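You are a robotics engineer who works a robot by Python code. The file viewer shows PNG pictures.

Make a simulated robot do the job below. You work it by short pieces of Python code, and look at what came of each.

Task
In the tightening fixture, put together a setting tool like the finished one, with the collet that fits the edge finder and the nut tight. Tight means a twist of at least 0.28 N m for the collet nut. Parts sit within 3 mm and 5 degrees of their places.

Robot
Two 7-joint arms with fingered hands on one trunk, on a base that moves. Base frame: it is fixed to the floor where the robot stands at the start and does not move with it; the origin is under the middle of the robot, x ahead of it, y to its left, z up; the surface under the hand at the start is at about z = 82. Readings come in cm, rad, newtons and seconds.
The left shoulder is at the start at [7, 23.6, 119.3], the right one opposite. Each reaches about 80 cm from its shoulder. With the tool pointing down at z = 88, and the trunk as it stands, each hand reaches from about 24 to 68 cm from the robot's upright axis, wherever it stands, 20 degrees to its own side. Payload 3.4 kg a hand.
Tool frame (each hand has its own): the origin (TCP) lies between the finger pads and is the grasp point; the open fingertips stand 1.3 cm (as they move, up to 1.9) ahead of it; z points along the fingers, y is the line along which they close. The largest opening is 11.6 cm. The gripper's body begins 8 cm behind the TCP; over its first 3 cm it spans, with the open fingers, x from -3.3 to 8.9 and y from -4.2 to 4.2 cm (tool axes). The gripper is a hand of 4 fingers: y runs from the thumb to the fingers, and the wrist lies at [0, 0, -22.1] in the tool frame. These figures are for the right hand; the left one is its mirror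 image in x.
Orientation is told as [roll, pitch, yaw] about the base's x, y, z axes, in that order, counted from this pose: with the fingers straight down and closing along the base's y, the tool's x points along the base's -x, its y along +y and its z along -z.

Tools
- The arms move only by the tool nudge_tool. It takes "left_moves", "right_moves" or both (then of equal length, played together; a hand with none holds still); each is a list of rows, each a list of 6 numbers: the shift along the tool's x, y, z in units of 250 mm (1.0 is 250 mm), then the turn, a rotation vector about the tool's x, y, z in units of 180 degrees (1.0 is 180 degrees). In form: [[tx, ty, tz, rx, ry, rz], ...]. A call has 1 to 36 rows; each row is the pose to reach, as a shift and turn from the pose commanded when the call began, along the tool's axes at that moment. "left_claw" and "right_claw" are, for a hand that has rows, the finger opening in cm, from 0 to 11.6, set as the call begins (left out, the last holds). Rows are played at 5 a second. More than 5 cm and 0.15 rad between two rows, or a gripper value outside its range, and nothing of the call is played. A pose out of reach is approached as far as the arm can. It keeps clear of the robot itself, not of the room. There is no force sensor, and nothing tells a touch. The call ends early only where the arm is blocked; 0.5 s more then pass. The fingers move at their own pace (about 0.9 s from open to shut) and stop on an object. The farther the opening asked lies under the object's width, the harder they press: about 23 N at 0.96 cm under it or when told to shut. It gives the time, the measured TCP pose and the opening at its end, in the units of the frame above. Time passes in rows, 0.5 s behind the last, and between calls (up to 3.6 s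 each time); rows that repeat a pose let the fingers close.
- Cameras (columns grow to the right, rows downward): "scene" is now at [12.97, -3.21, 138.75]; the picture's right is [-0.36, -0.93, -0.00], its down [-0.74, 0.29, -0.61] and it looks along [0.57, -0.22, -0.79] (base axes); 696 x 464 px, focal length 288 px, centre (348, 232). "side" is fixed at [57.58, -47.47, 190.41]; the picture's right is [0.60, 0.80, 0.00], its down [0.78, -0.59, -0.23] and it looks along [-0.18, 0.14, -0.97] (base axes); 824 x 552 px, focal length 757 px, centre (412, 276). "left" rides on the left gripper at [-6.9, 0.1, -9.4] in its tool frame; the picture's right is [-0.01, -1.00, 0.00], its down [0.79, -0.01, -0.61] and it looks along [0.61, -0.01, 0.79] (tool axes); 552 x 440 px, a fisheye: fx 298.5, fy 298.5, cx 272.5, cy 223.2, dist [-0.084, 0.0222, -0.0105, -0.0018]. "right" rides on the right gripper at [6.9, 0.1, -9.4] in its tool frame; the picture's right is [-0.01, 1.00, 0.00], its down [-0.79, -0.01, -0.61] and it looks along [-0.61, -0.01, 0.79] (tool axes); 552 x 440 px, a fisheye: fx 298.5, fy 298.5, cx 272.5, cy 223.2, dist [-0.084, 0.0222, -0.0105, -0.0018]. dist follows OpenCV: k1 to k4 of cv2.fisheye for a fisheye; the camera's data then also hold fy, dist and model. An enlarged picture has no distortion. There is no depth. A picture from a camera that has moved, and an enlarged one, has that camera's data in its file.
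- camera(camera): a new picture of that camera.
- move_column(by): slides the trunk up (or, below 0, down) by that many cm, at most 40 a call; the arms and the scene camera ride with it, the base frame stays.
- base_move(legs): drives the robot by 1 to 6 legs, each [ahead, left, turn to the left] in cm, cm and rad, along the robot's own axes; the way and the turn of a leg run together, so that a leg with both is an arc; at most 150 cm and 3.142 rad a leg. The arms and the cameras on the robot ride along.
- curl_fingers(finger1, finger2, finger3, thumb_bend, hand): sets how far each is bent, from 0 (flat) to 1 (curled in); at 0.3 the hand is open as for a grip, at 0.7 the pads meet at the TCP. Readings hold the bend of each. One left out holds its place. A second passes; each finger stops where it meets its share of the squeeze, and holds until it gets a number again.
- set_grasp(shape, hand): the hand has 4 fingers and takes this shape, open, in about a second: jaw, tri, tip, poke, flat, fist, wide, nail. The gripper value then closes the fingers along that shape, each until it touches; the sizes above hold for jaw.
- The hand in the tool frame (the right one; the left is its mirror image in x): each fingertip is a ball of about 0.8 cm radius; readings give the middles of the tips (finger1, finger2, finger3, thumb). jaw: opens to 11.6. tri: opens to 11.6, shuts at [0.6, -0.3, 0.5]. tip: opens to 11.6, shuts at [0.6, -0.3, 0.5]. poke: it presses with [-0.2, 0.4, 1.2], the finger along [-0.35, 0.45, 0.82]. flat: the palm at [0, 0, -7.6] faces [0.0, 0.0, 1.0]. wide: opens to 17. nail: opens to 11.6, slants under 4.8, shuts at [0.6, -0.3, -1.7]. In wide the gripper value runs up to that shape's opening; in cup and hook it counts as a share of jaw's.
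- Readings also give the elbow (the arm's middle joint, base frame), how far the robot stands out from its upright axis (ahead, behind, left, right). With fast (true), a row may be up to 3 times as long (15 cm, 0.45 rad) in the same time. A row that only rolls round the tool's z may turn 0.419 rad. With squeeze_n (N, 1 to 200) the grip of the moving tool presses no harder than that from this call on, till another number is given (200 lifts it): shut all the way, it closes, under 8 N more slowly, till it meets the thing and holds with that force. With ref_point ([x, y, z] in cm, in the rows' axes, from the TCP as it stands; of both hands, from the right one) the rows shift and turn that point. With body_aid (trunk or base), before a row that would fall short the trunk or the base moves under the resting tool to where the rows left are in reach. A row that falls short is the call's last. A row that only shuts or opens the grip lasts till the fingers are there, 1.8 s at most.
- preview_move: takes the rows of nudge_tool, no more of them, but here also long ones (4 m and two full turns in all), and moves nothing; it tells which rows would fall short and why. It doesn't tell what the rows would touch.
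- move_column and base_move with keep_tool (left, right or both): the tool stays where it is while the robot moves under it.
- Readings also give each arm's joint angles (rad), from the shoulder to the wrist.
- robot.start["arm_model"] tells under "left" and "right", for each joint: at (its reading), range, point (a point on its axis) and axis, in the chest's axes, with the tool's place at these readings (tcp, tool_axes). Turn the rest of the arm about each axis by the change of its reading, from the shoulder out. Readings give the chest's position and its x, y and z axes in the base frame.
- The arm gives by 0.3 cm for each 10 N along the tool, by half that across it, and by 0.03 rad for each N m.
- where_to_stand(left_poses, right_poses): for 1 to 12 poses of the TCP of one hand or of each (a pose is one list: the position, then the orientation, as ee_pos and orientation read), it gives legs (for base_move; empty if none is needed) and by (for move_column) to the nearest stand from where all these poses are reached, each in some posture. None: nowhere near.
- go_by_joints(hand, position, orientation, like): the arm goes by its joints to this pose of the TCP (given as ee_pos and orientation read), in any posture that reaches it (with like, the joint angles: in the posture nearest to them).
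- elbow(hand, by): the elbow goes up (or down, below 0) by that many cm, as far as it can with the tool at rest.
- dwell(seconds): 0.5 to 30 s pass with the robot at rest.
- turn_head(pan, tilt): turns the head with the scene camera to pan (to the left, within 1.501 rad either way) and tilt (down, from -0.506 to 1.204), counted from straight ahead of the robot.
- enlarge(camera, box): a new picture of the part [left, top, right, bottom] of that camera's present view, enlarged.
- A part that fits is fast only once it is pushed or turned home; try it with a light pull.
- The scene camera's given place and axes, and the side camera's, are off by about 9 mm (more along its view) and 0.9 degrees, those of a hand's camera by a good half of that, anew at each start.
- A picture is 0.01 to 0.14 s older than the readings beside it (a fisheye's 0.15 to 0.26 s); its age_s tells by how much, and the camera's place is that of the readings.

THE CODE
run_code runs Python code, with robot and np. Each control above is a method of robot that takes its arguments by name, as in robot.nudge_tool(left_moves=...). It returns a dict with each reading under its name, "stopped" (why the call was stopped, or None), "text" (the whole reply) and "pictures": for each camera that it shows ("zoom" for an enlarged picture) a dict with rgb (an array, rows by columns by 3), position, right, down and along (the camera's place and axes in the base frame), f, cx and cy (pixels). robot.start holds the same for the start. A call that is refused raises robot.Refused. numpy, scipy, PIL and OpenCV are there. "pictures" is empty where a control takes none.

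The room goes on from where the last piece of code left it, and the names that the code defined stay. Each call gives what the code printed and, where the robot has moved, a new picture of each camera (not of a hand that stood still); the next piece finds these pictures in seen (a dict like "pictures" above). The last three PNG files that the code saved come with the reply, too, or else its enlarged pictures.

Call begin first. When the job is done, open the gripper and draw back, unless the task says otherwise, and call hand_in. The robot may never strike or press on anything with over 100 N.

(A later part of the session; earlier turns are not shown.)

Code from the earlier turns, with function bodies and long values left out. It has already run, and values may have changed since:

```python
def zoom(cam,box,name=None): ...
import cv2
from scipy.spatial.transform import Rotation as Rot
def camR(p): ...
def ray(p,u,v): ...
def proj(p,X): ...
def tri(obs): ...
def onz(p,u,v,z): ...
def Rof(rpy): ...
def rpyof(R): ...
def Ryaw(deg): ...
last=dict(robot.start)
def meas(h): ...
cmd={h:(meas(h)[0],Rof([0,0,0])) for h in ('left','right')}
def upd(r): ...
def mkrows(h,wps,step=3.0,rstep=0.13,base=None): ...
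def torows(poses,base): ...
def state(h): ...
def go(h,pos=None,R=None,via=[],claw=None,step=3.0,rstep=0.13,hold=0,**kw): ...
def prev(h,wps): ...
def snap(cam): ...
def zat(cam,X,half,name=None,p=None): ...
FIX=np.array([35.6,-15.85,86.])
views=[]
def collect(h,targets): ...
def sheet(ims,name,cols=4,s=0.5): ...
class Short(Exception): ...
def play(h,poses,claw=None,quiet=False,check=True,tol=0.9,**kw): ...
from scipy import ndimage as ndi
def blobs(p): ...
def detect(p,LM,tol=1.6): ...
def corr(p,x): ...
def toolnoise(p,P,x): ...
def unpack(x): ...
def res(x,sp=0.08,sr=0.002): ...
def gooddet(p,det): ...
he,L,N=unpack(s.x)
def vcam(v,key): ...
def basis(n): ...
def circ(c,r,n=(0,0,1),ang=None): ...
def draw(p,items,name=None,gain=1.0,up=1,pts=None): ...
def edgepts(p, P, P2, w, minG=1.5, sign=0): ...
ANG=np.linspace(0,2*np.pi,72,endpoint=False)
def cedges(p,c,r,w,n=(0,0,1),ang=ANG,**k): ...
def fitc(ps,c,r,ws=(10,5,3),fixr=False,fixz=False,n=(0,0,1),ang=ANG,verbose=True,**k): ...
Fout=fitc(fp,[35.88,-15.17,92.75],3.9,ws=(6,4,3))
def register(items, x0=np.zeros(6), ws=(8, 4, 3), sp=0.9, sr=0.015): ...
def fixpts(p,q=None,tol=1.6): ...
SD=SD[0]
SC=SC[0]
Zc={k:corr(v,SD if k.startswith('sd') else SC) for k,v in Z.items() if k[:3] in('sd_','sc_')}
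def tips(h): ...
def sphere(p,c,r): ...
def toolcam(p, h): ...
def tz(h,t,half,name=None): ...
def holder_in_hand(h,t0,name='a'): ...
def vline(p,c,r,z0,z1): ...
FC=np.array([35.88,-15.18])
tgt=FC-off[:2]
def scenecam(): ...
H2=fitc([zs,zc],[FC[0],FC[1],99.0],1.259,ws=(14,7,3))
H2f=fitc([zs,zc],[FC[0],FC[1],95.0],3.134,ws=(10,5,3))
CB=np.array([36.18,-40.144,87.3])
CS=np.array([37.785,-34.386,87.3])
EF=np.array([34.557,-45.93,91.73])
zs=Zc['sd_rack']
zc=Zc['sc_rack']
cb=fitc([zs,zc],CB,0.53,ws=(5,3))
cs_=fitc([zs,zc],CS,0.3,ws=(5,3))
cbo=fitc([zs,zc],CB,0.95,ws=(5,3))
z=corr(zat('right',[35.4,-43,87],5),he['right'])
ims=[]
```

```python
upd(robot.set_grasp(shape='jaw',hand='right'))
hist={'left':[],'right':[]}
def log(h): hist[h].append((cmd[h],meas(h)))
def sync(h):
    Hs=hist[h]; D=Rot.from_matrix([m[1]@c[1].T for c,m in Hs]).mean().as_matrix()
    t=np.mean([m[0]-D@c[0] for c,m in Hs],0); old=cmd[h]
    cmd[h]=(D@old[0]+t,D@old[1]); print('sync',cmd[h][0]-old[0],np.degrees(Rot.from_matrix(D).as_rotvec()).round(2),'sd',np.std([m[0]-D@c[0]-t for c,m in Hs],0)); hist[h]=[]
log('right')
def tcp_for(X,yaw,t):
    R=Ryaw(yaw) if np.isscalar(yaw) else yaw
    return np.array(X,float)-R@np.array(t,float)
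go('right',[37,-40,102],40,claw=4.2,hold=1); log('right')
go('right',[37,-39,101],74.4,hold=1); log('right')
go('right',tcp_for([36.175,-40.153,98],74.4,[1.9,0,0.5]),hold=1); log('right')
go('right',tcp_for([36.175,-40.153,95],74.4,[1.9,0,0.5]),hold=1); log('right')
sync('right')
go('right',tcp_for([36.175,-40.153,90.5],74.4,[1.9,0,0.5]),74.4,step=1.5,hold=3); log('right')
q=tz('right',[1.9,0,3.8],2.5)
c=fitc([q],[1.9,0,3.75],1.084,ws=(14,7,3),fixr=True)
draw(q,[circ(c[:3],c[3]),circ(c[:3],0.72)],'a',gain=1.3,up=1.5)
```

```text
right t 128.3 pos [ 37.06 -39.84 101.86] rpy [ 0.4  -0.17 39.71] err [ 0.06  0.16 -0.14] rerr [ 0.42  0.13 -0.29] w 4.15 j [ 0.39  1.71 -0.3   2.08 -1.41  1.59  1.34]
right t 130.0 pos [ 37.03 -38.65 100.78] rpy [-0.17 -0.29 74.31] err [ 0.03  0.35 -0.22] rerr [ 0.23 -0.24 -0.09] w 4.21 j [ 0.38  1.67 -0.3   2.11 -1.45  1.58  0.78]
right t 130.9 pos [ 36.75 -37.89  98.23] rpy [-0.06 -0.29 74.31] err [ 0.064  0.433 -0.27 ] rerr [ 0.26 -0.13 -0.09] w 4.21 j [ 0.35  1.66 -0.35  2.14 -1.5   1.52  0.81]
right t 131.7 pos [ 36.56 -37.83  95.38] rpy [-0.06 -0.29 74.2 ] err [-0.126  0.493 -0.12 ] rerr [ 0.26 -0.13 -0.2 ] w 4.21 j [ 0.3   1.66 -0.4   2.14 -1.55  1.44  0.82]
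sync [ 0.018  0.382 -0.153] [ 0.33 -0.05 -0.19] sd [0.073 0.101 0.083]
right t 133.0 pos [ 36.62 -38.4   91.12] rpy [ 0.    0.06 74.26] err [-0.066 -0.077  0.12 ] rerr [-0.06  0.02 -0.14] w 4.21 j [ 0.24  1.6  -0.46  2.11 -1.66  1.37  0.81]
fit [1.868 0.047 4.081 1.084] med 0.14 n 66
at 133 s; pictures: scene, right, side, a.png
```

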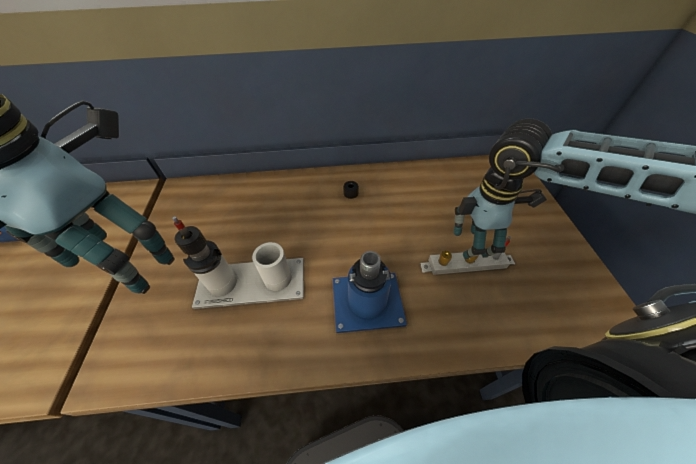

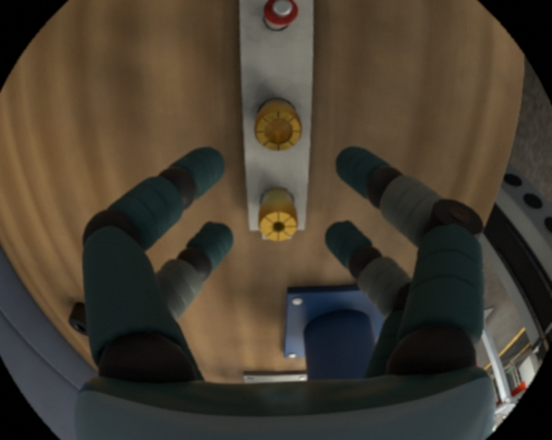

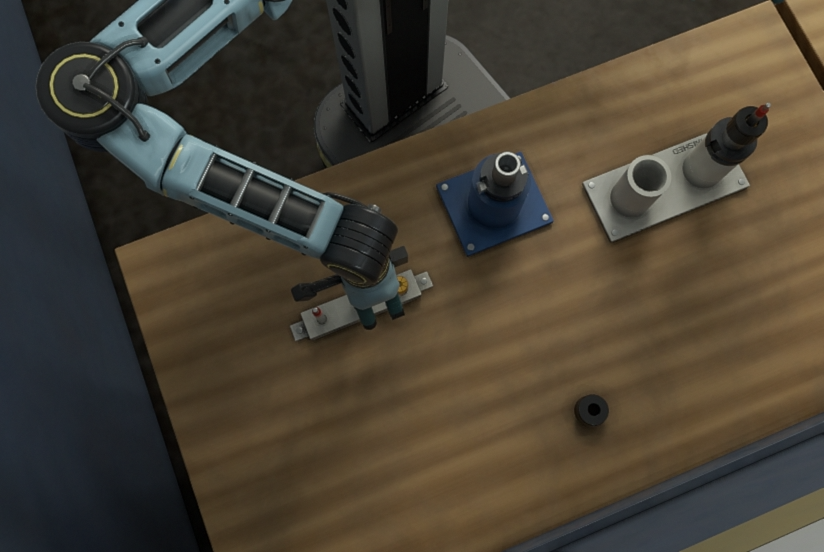

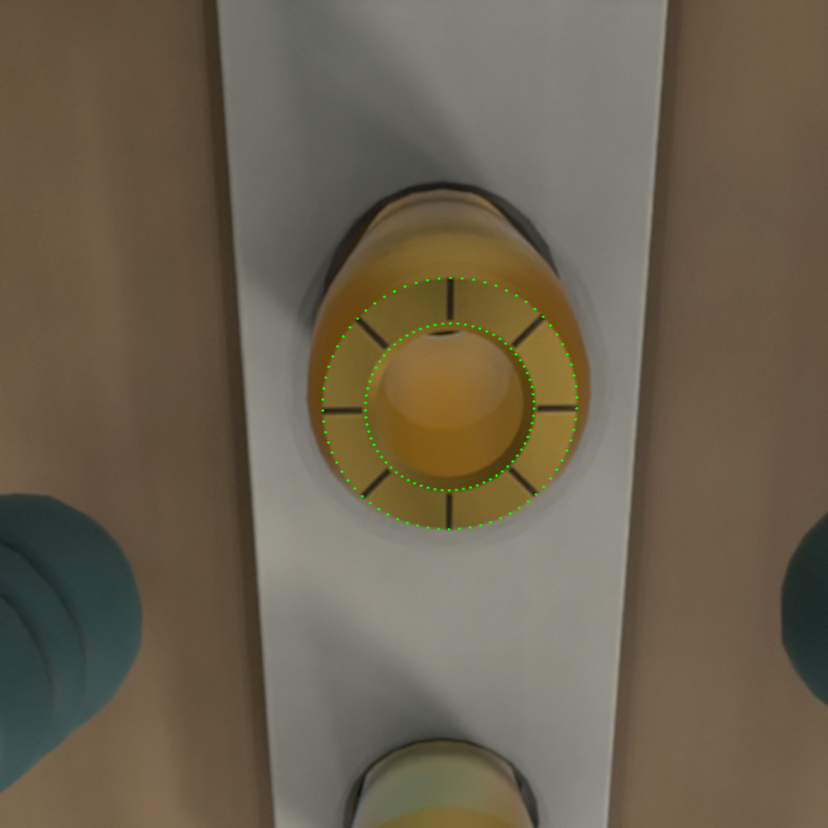

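```python
go('right',tcp_for([36.175,-40.153,86.65],74.4,[1.9,0,0.5]),74.4,step=1.0,hold=3); log('right')
q=tz('right',[1.9,0,0],2.5)
c=fitc([q],[1.9,0,0.1],1.075,ws=(14,7,3),fixr=True)
draw(q,[circ(c[:3],c[3]),circ(c[:3],0.72)],'a',gain=1.3,up=1.5)
```

```text
right t 134.5 pos [ 36.99 -38.56  87.22] rpy [ 0.    0.06 74.26] err [ 0.304 -0.237  0.07 ] rerr [-0.06  0.02 -0.14] w 4.21 j [ 0.2   1.52 -0.5   2.06 -1.76  1.33  0.81]
fit [1.239 0.025 1.498 1.075] med 0.57 n 39
at 135 s; pictures: scene, right, side, a.png
```

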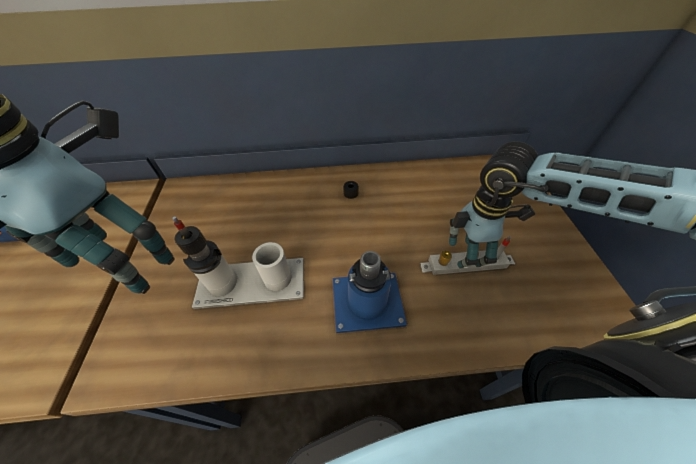

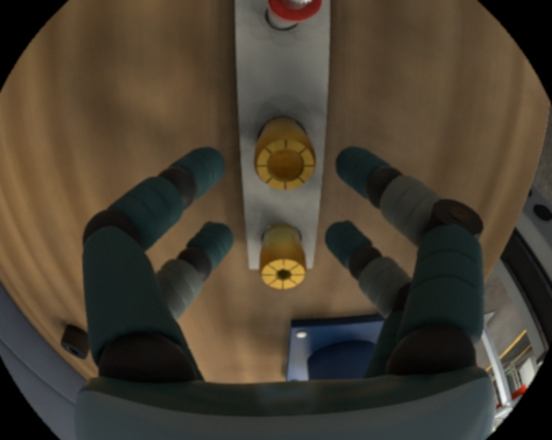

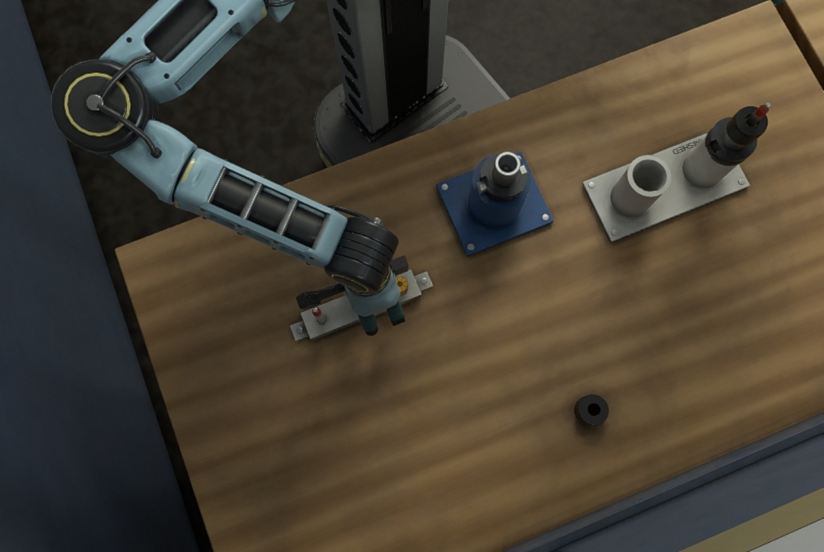

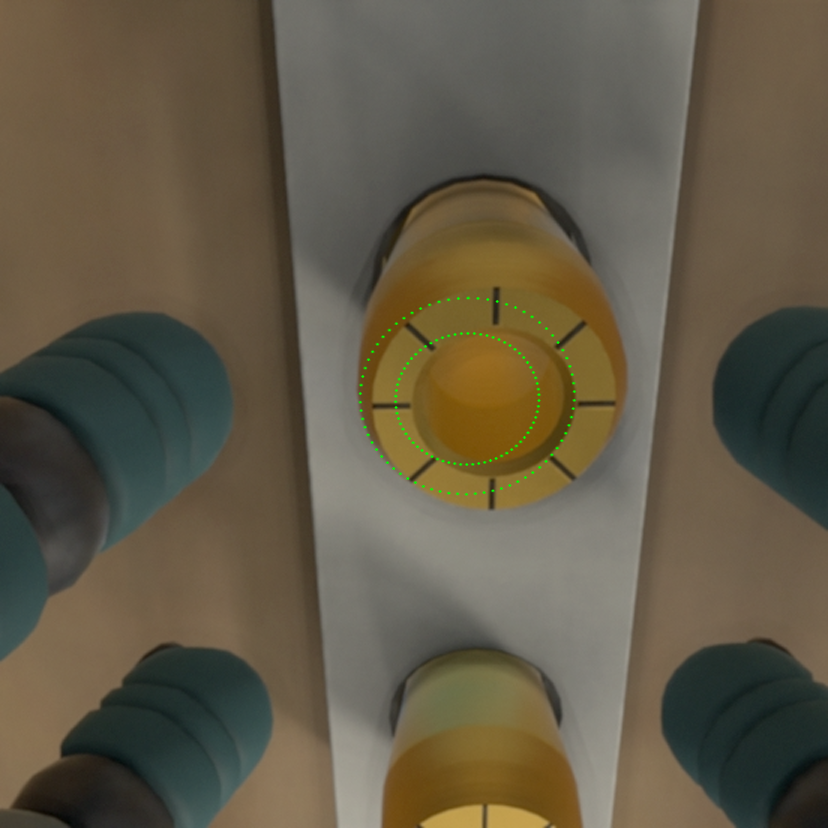

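```python
def collet_t(t0,name='a',h='right'):
    q=tz(h,t0,2.5)
    c=fitc([q],t0,1.075,ws=(8,5,3),fixr=True)
    draw(q,[circ(c[:3],c[3]),circ(c[:3],0.72)],name,gain=1.3,up=1.5); return c
c=collet_t([1.9,0.27,0.1])
go('right',hold=5); print(last['chest position'],last['robot x, y, heading'])
c=collet_t(c[:3])
```

```text
fit [1.887 0.219 0.115 1.075] med 0.13 n 66
right t 135.8 pos [ 36.99 -38.56  87.22] rpy [ 0.    0.06 74.26] err [ 0.304 -0.237  0.07 ] rerr [-0.06  0.02 -0.14] w 4.21 j [ 0.2   1.52 -0.5   2.06 -1.76  1.33  0.81]
[0.25, -0.15, 119.4] [-0.04, 0.18, 0.001]
fit [1.898 0.215 0.053 1.075] med 0.12 n 67
at 136 s; pictures: scene, side, a.png
```

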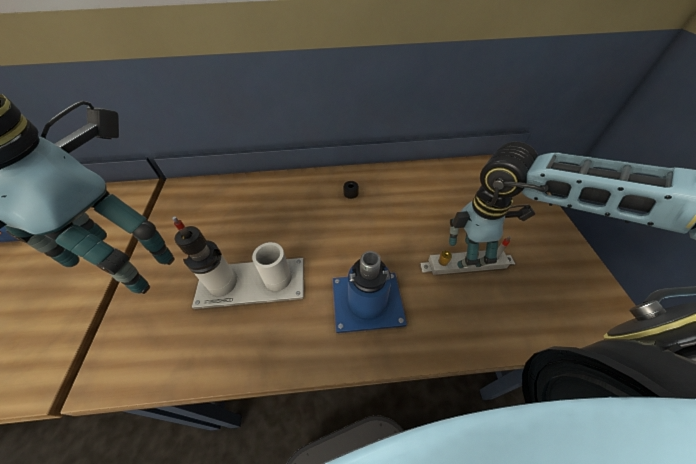

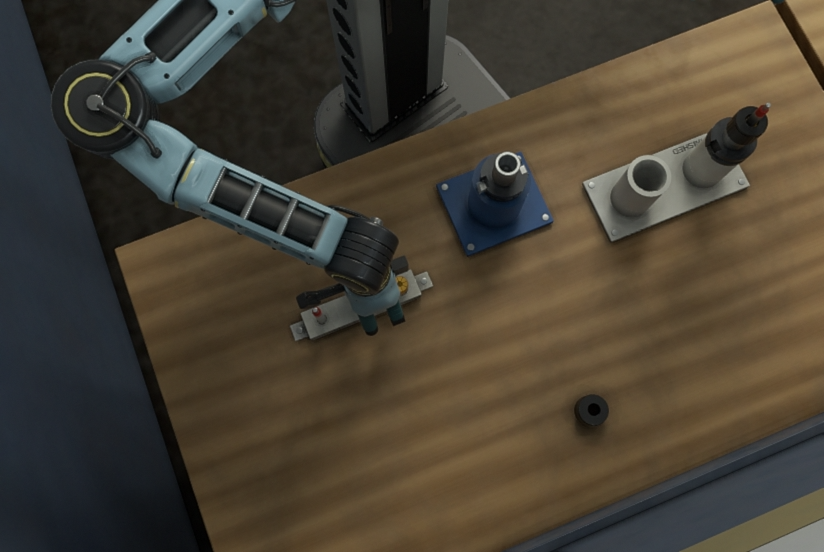

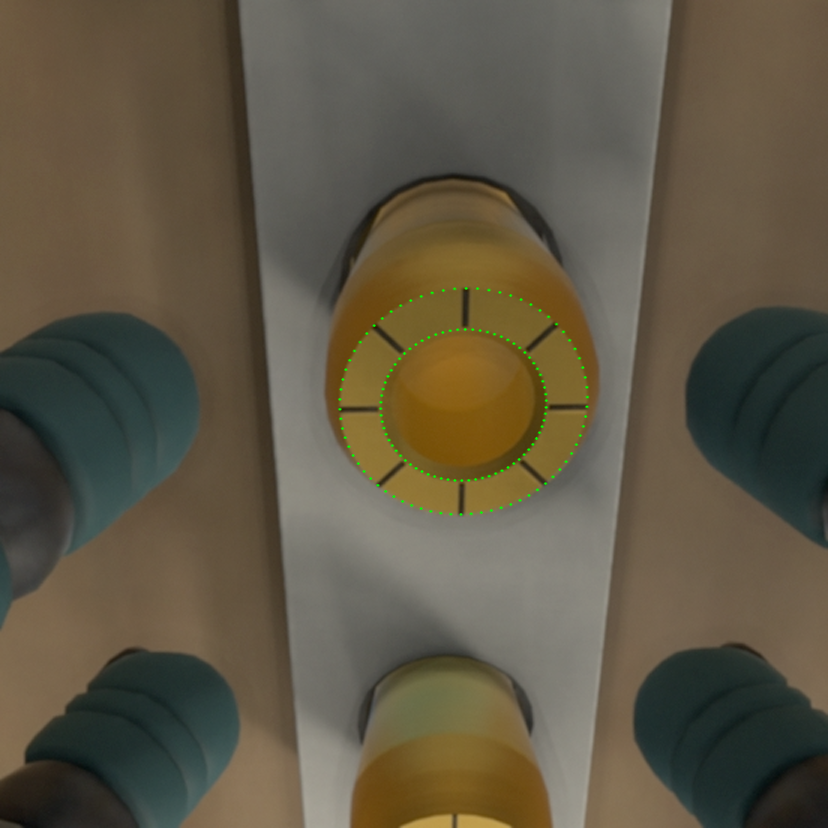

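```python
def tmove(h,t,**k):
    return go(h,cmd[h][0]+cmd[h][1]@np.array(t,float),**k)
tmove('right',[0,0.2,0.08],hold=4)
c=collet_t([1.9,0.05,0.0],'a')
```

```text
right t 136.9 pos [ 36.68 -38.4   87.07] rpy [ 0.    0.06 74.26] err [ 0.187 -0.131 -0.   ] rerr [-0.06  0.02 -0.14] w 4.21 j [ 0.19  1.54 -0.51  2.08 -1.76  1.32  0.82]
fit [ 1.903 -0.05  -0.022  1.075] med 0.14 n 68
at 137 s; pictures: scene, side, a.png
```

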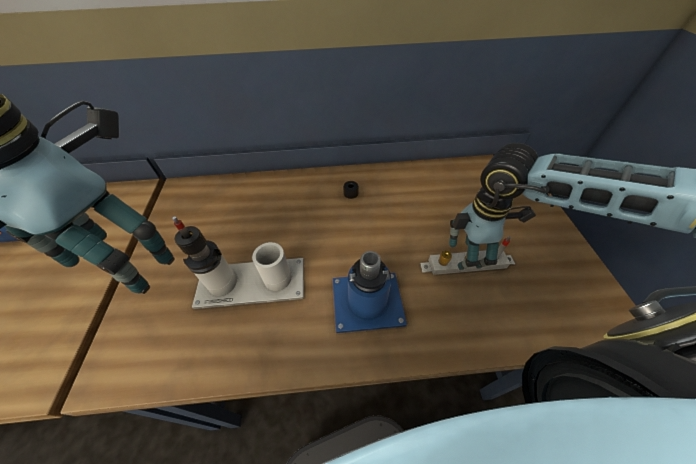

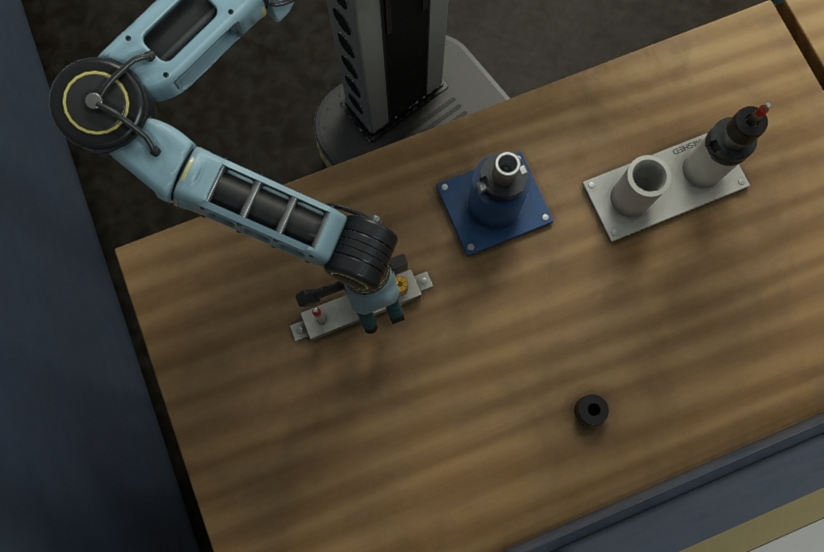

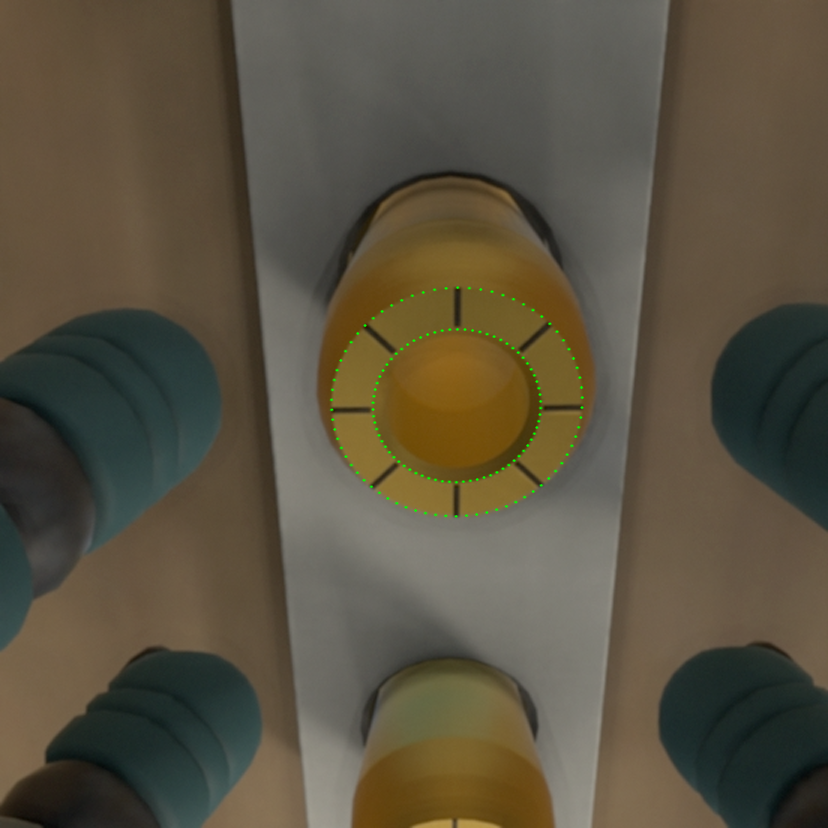

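```python
go('right',claw=2.9,hold=3)
go('right',claw=1.3,hold=6,squeeze_n=10); print(tips('right'))
c=collet_t([1.9,0.0,0.0],'a')
```

```text
right t 138.5 pos [ 36.68 -38.4   87.07] rpy [ 0.    0.06 74.26] err [ 0.187 -0.131 -0.   ] rerr [-0.06  0.02 -0.14] w 2.89 j [ 0.19  1.54 -0.51  2.08 -1.76  1.32  0.82]
right t 140.8 pos [ 36.67 -38.4   87.11] rpy [ 0.    0.17 74.26] err [ 0.177 -0.131  0.04 ] rerr [-0.17  0.05 -0.14] w 1.7 j [ 0.19  1.53 -0.5   2.08 -1.76  1.32  0.82]
[[ 1.9   1.87  0.53]
 [-1.93  1.04  0.38]
 [-1.89 -1.1   0.36]
 [ 1.98 -1.65  0.46]]
fit [ 1.909  0.159 -0.106  1.075] med 0.26 n 46
at 141 s; pictures: scene, right, side, a.png
```

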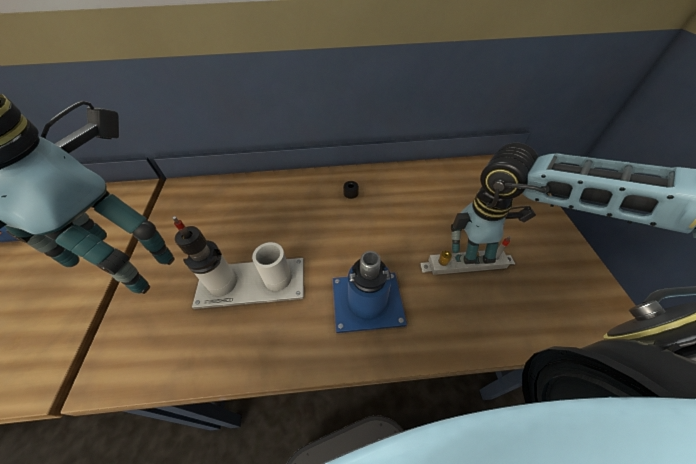

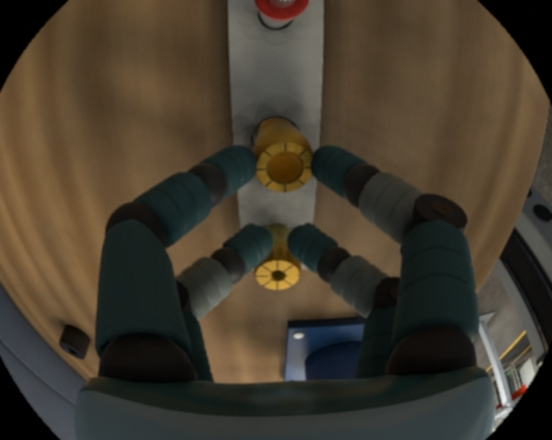

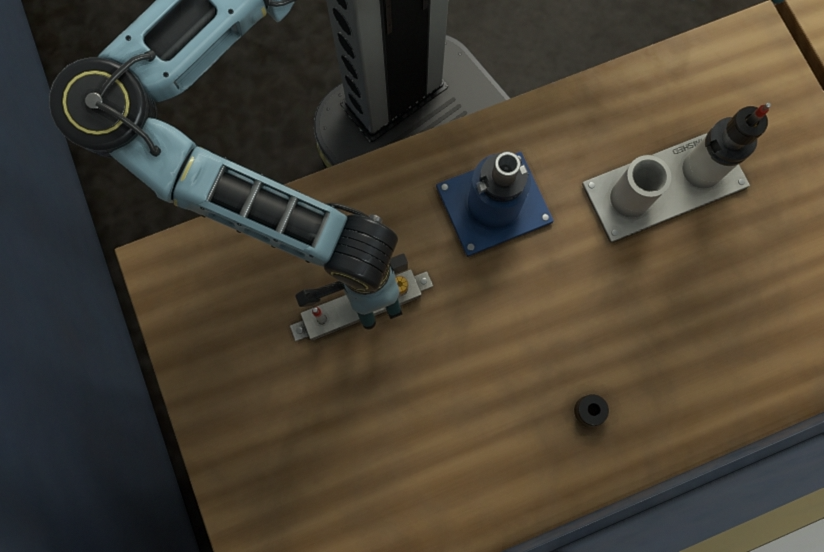

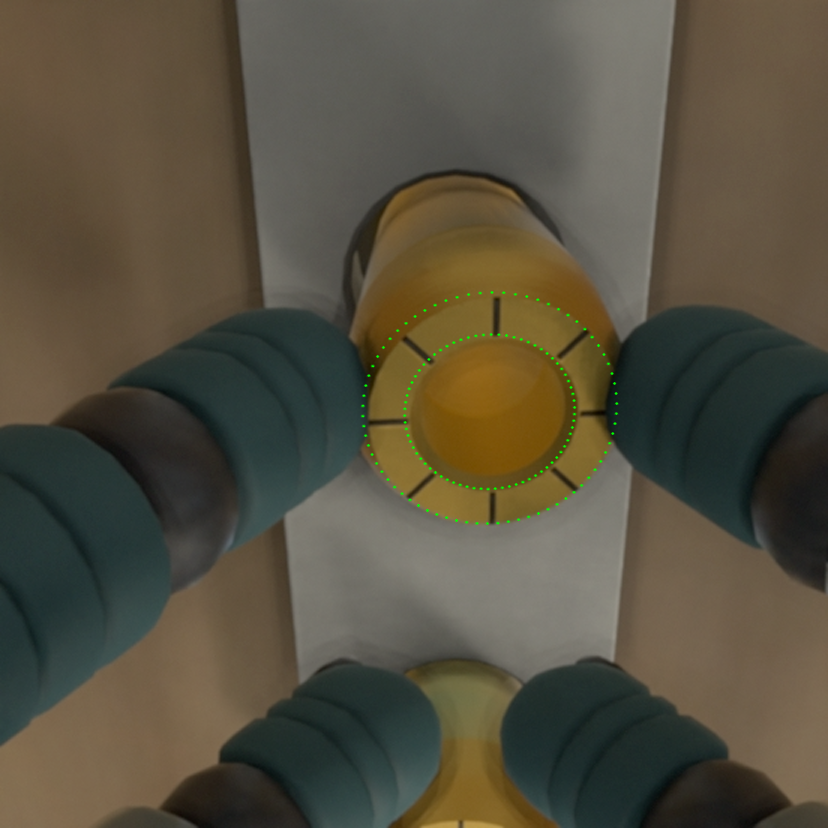

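```python
tmove('right',[0,-0.15,0],hold=3)
c=collet_t([1.9,0.13,-0.05],'a')
tmove('right',[0,0,-2.4],step=0.4,hold=1)
tmove('right',[0,0,-4],step=1.0,hold=3); print(tips('right'))
c=collet_t([1.9,0.13,-0.05],'b')
P,R=meas('right'); z=corr(zat('scene',P+R@np.array([1.9,0,1.5]),5),SC); draw(z,[],'c',gain=1.3)
```

```text
right t 141.7 pos [ 36.73 -38.4   87.15] rpy [ 0.    0.17 74.26] err [ 0.092 -0.09   0.08 ] rerr [-0.17  0.05 -0.14] w 1.7 j [ 0.2   1.53 -0.5   2.07 -1.76  1.32  0.81]
fit [1.824 0.189 0.013 1.075] med 0.67 n 66
right t 143.4 pos [ 36.76 -38.41  89.58] rpy [-0.06  0.06 74.26] err [ 0.122 -0.1    0.11 ] rerr [-0.07 -0.04 -0.14] w 1.3 j [ 0.22  1.58 -0.48  2.1  -1.7   1.35  0.81]
right t 144.9 pos [ 37.01 -38.34  93.52] rpy [-0.06  0.06 74.26] err [ 0.372 -0.03   0.05 ] rerr [-0.07 -0.04 -0.14] w 1.3 j [ 0.28  1.63 -0.42  2.12 -1.6   1.42  0.8 ]
[[ 1.89  1.43  0.54]
 [-1.78  1.4   0.38]
 [-1.89 -1.45  0.33]
 [ 1.87 -1.42  0.58]]
fit [ 2.116  0.063 -0.367  1.075] med 0.66 n 22
at 145 s; pictures: scene, right, side, a.png, b.png, c.png
```

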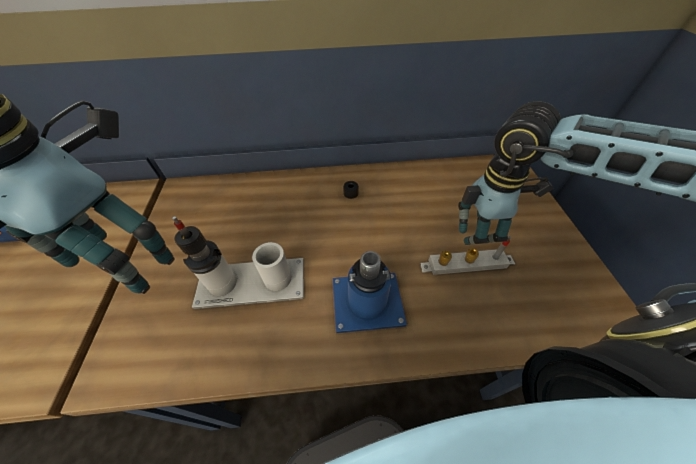

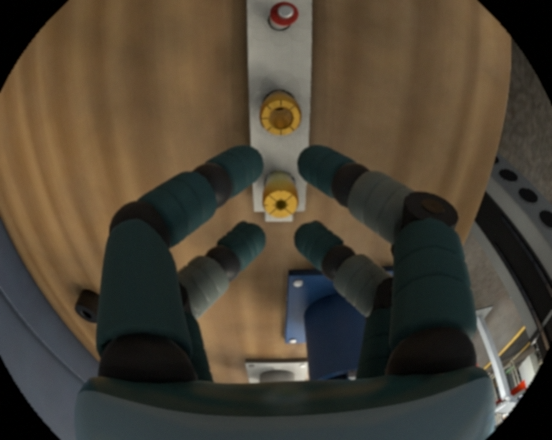

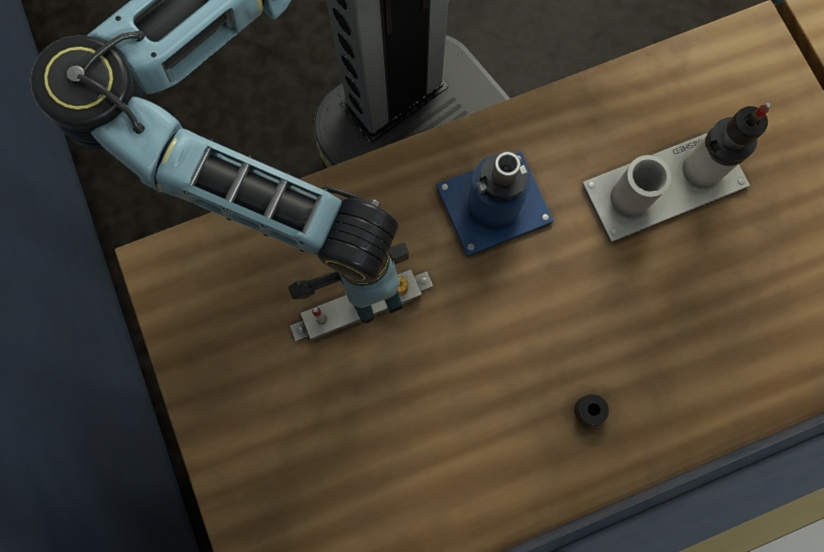

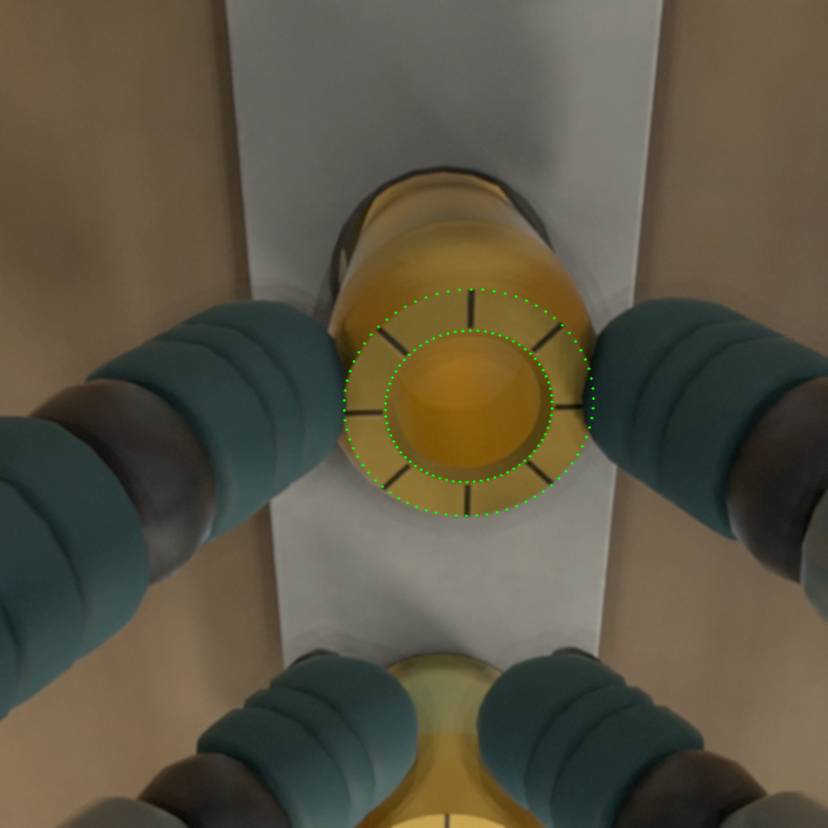

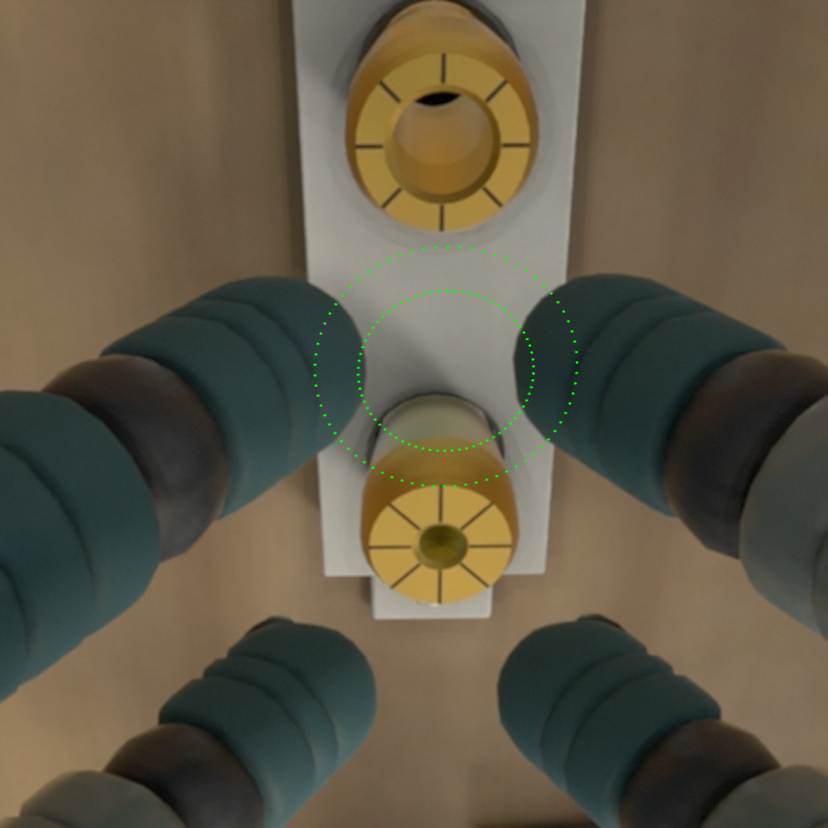

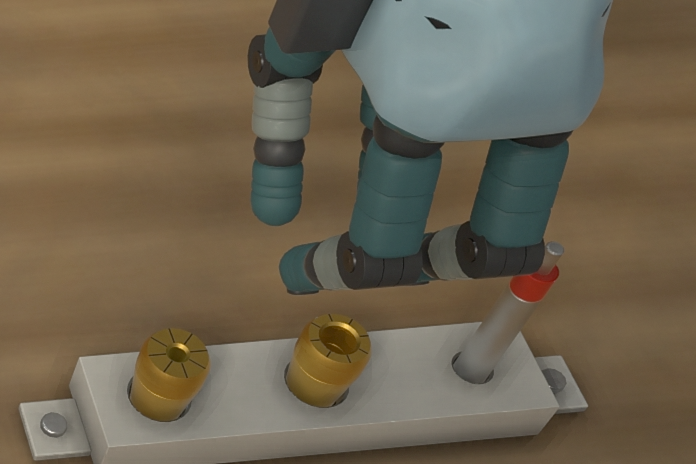

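```python
go('right',claw=4.2,hold=3)
c0=np.array([36.175,-40.153])
z=corr(zat('scene',[36.175,-40.153,86],2),SC)
def crop(p,X,half,up):
    u,v=proj(p,np.array(X,float))[0]; s=half*p['f']/np.linalg.norm(np.array(X)-p['position']); x0=int(max(0,u-s));y0=int(max(0,v-s))
    q={k:w for k,w in p.items() if k!='_f'}; q['rgb']=cv2.resize(p['rgb'][y0:int(v+s),x0:int(u+s)],None,fx=up,fy=up,interpolation=cv2.INTER_CUBIC)
    q['f']=p['f']*up;q['cx']=(p['cx']-x0)*up;q['cy']=(p['cy']-y0)*up; return q
cc=fitc([z],[36.175,-40.153,87.22],1.075,ws=(5,3),fixr=True,fixz=True)
q=crop(z,[36.175,-40.153,86],3,5)
draw(q,[circ(cc[:3],1.075),circ(cc[:3]-[0,0,1.0],1.25),circ(cc[:3]-[0,0,2.7],1.0)],'a',gain=1.3)
v=views[9]; q=crop(vcam(v,'fix'),[37.78,-34.38,86],4,4); draw(q,[circ([37.77,-34.36,87.22],1.075),circ([37.77,-34.36,86.22],1.25)],'b',gain=1.3)
q=crop(vcam(views[11],'rack'),[36.175,-40.153,86],3,5); draw(q,[circ([36.175,-40.153,87.22],1.075),circ([36.175,-40.153,86.22],1.25)],'c',gain=1.3)
```

```text
right t 146.3 pos [ 37.   -38.33  93.51] rpy [ 0.    0.06 74.26] err [ 0.362 -0.02   0.04 ] rerr [-0.06  0.02 -0.14] w 4.18 j [ 0.28  1.63 -0.42  2.12 -1.6   1.42  0.8 ]
fit [ 36.199 -40.143  87.22    1.075] med 0.28 n 54
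at 146 s; pictures: scene, right, side, a.png, b.png, c.png
```

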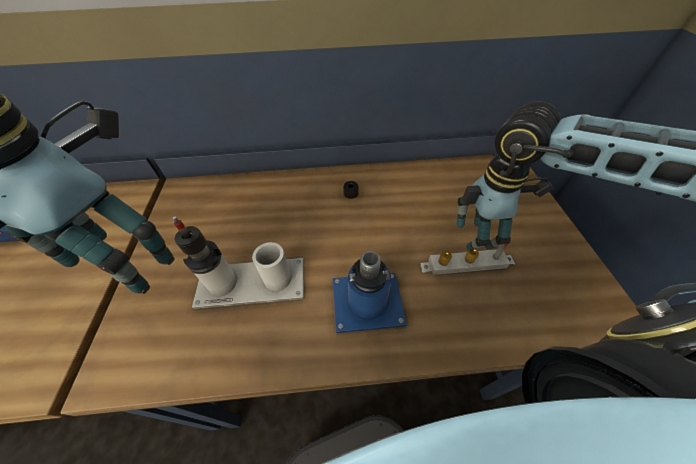

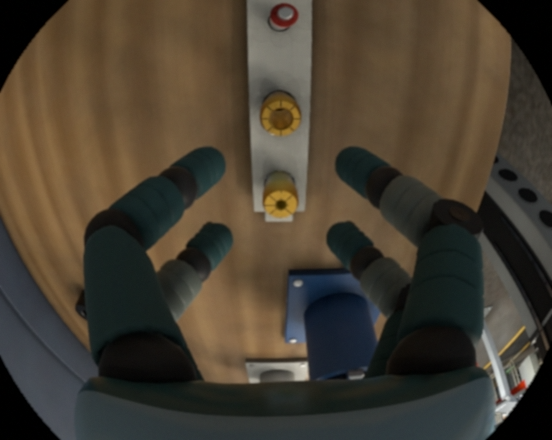

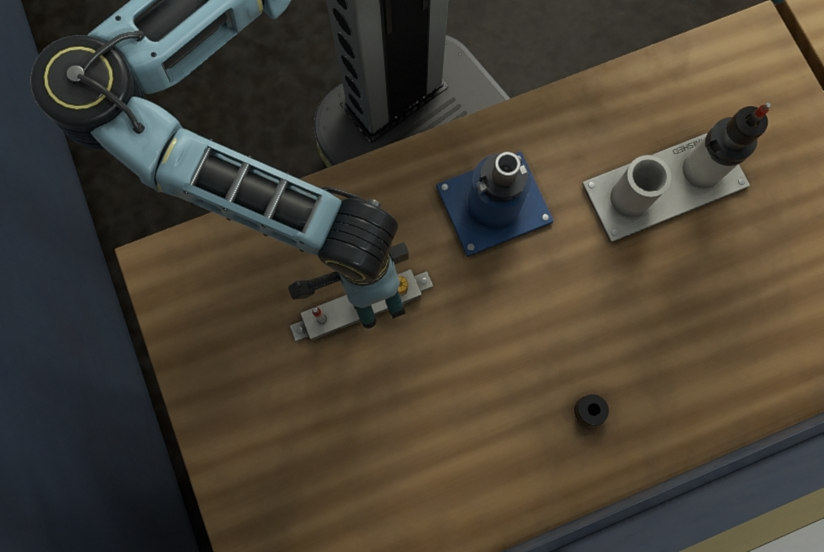

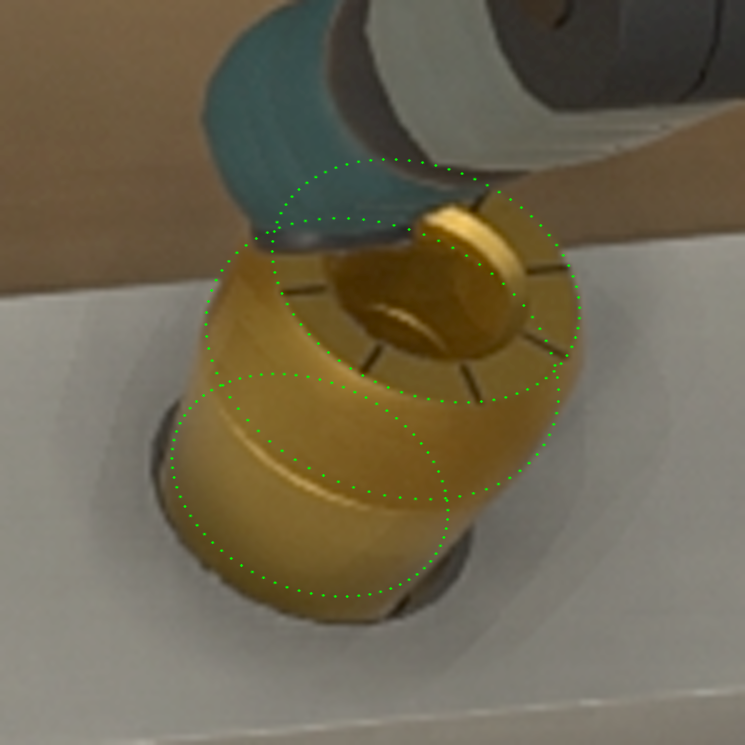

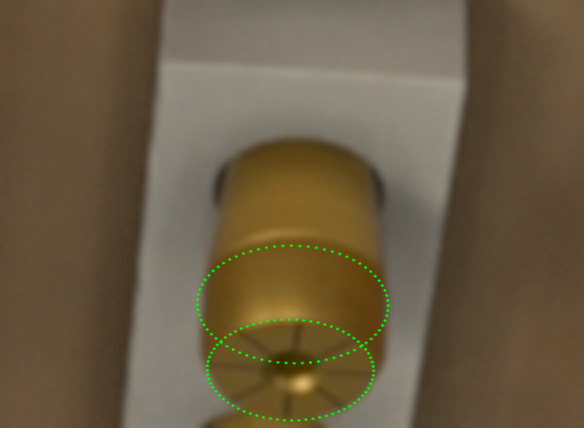

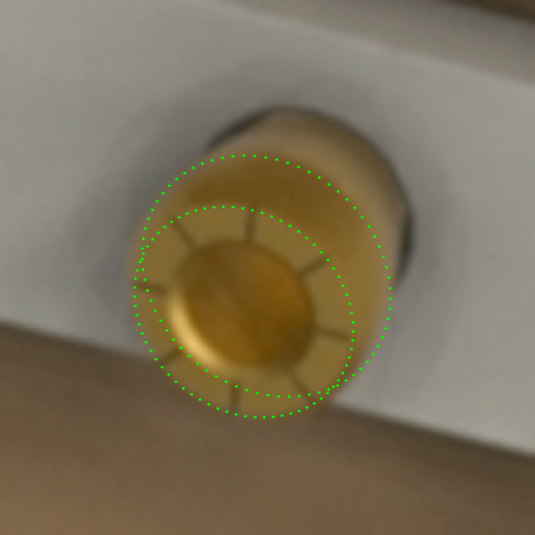

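```python
go('right',tcp_for([36.10,-40.1,86.0],74.4,[1.9,0,0.5]),74.4,step=1.0,hold=4); log('right')
q=tz('right',[1.9,0,-0.7],2.5)
def yellow_init(q,z):
    im=q['rgb'].astype(float); return im
c=fitc([q],[1.9,0.1,-0.65],1.075,ws=(14,8,5,3),fixr=True)
draw(q,[circ(c[:3],c[3]),circ(c[:3],0.72)],'a',gain=1.3,up=1.5)
```

```text
right t 148.6 pos [ 36.58 -38.46  86.44] rpy [ 0.    0.06 74.26] err [-0.031 -0.19  -0.06 ] rerr [-0.06  0.02 -0.14] w 4.18 j [ 0.18  1.52 -0.51  2.06 -1.77  1.31  0.81]
fit [ 1.679  0.12  -0.043  1.075] med 0.64 n 30
at 149 s; pictures: scene, right, side, a.png
```

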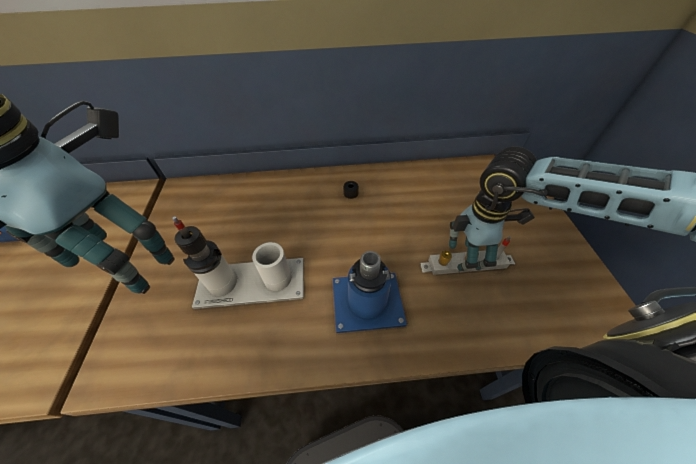

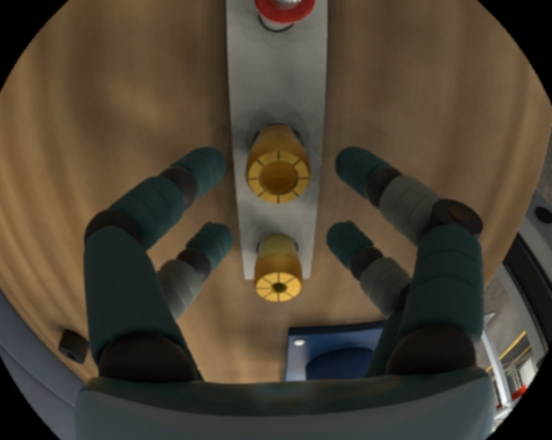

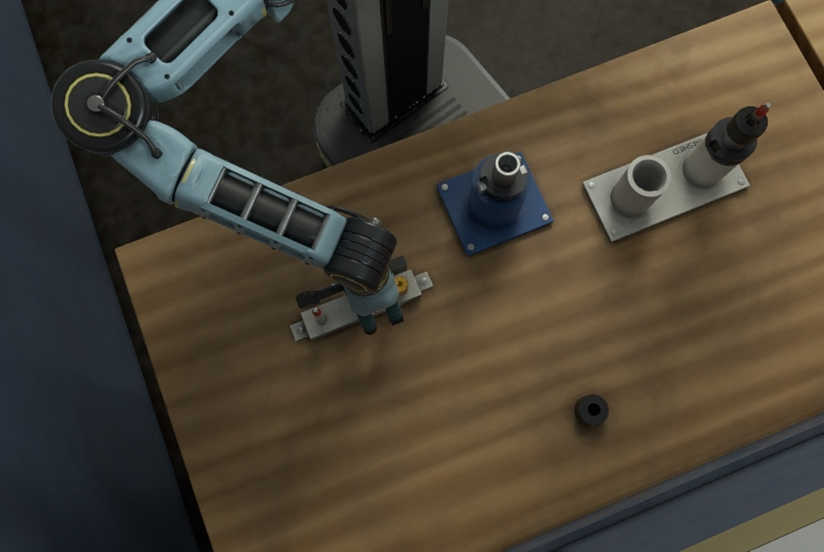

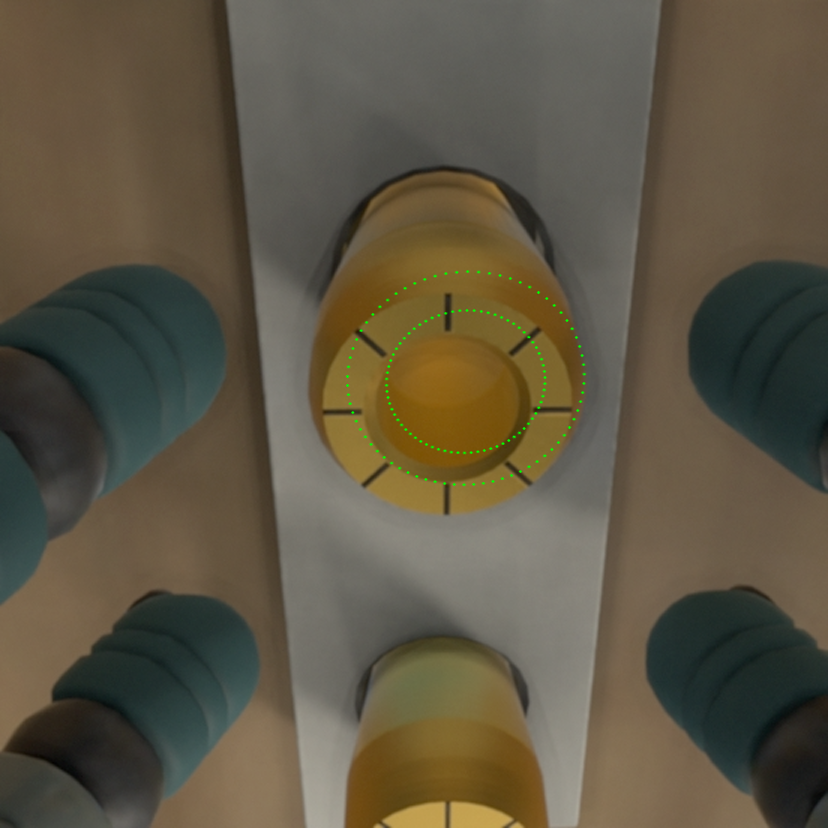

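```python
from scipy.optimize import minimize
def collet_fit(q,t0,rng=0.5,n=(0,0,1),fixz=False):
    g=q['rgb'].astype(float)[...,0]; sc=q['f']/np.linalg.norm(np.array(t0)-q['position']); k=max(5,int(0.16*sc))|1
    bh=cv2.morphologyEx(g,cv2.MORPH_BLACKHAT,np.ones((k,k)))/(cv2.blur(g,(k,k))+20)
    a,b,nn=basis(n)
    def pts(x):
        an=x[3]+np.arange(8)*np.pi/4; rr=np.linspace(0.76,1.03,6)
        return x[:3]+np.concatenate([np.outer(rr,np.cos(t)*a+np.sin(t)*b) for t in an])
    def sco(x,im):
        uv=proj(q,pts(x))-0.5; return -ndi.map_coordinates(im,[uv[:,1],uv[:,0]],order=1).mean()
    im=ndi.gaussian_filter(bh,0.035*sc)
    best=min(((sco(np.array([t0[0]+dx,t0[1]+dy,t0[2],ph]),im),dx,dy,ph) for dx in np.arange(-rng,rng+.01,0.06) for dy in np.arange(-rng,rng+.01,0.06) for ph in np.arange(0,np.pi/4,0.07)))
    x=np.array([t0[0]+best[1],t0[1]+best[2],t0[2],best[3]]); im=ndi.gaussian_filter(bh,0.8)
    r=minimize(lambda y:sco(np.array([y[0],y[1],t0[2],y[2]]),im),x[[0,1,3]],method='Nelder-Mead',options={'initial_simplex':x[[0,1,3]]+np.r_[np.zeros((1,3)),np.eye(3)*0.03]}); x[[0,1,3]]=r.x
    c=fitc([q],x[:3],1.075,ws=(4,3),fixr=True,fixz=fixz,n=n,verbose=False,minG=1.0)
    print('collet slit fit',x.round(3),'score',round(r.fun,3),'circle',c[:3]); return x,c
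def collet_t(t0,name='a',h='right',**k):
    q=tz(h,t0,2.5); x,c=collet_fit(q,t0,**k)
    draw(q,[circ(c[:3],c[3]),circ(c[:3],0.72)],name,gain=1.3,up=1.5); return c
c=collet_t([1.9,0,-0.7])
```

```text
collet slit fit [ 1.772 -0.065 -0.7   -0.   ] score -0.646 circle [ 1.757 -0.063 -0.667]
at 149 s; pictures: a.png
```

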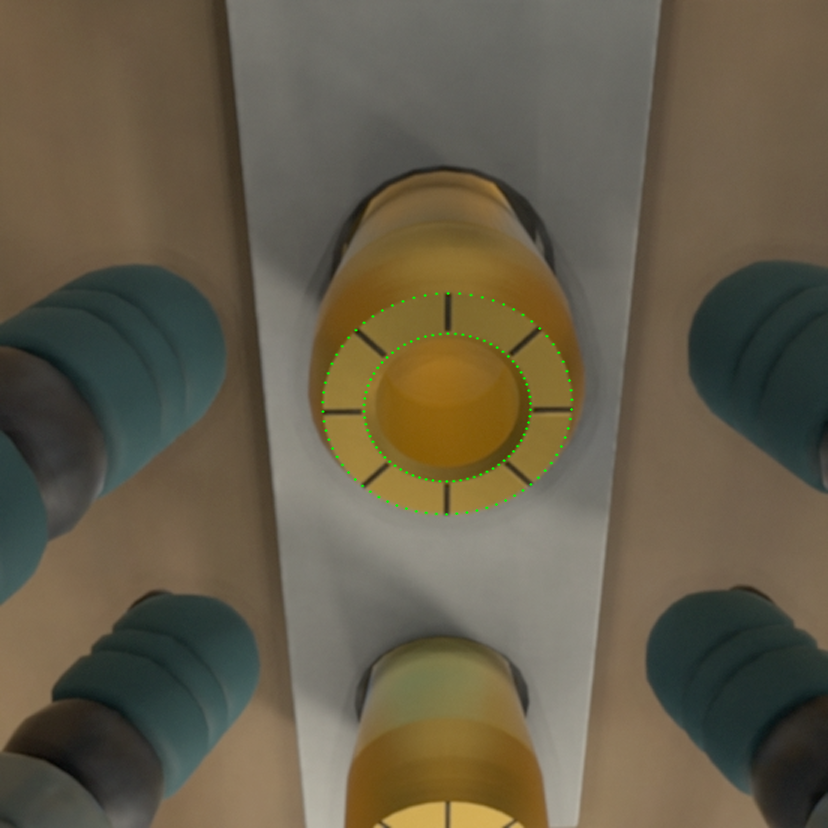

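```python
tmove('right',[-0.14,-0.14,0],hold=4)
q=tz('right',[1.9,0,-0.7],2.5); x,c=collet_fit(q,[1.9,0.05,-0.67])
draw(q,[circ(c[:3],c[3]),circ(c[:3],0.72)]+[sphere(q,np.array([sx*1.9,sy*2.9,0.5]),0.7) for sx in(1,-1) for sy in(1,-1)],'a',gain=1.3,up=1.5)
```

```text
right t 149.7 pos [ 36.73 -38.34  86.59] rpy [ 0.    0.06 74.26] err [-0.053 -0.167  0.09 ] rerr [-0.06  0.02 -0.14] w 4.18 j [ 0.19  1.51 -0.51  2.06 -1.78  1.32  0.81]
collet slit fit [ 1.934  0.089 -0.67   0.   ] score -0.634 circle [ 1.911  0.09  -0.626]
at 150 s; pictures: scene, side, a.png
```

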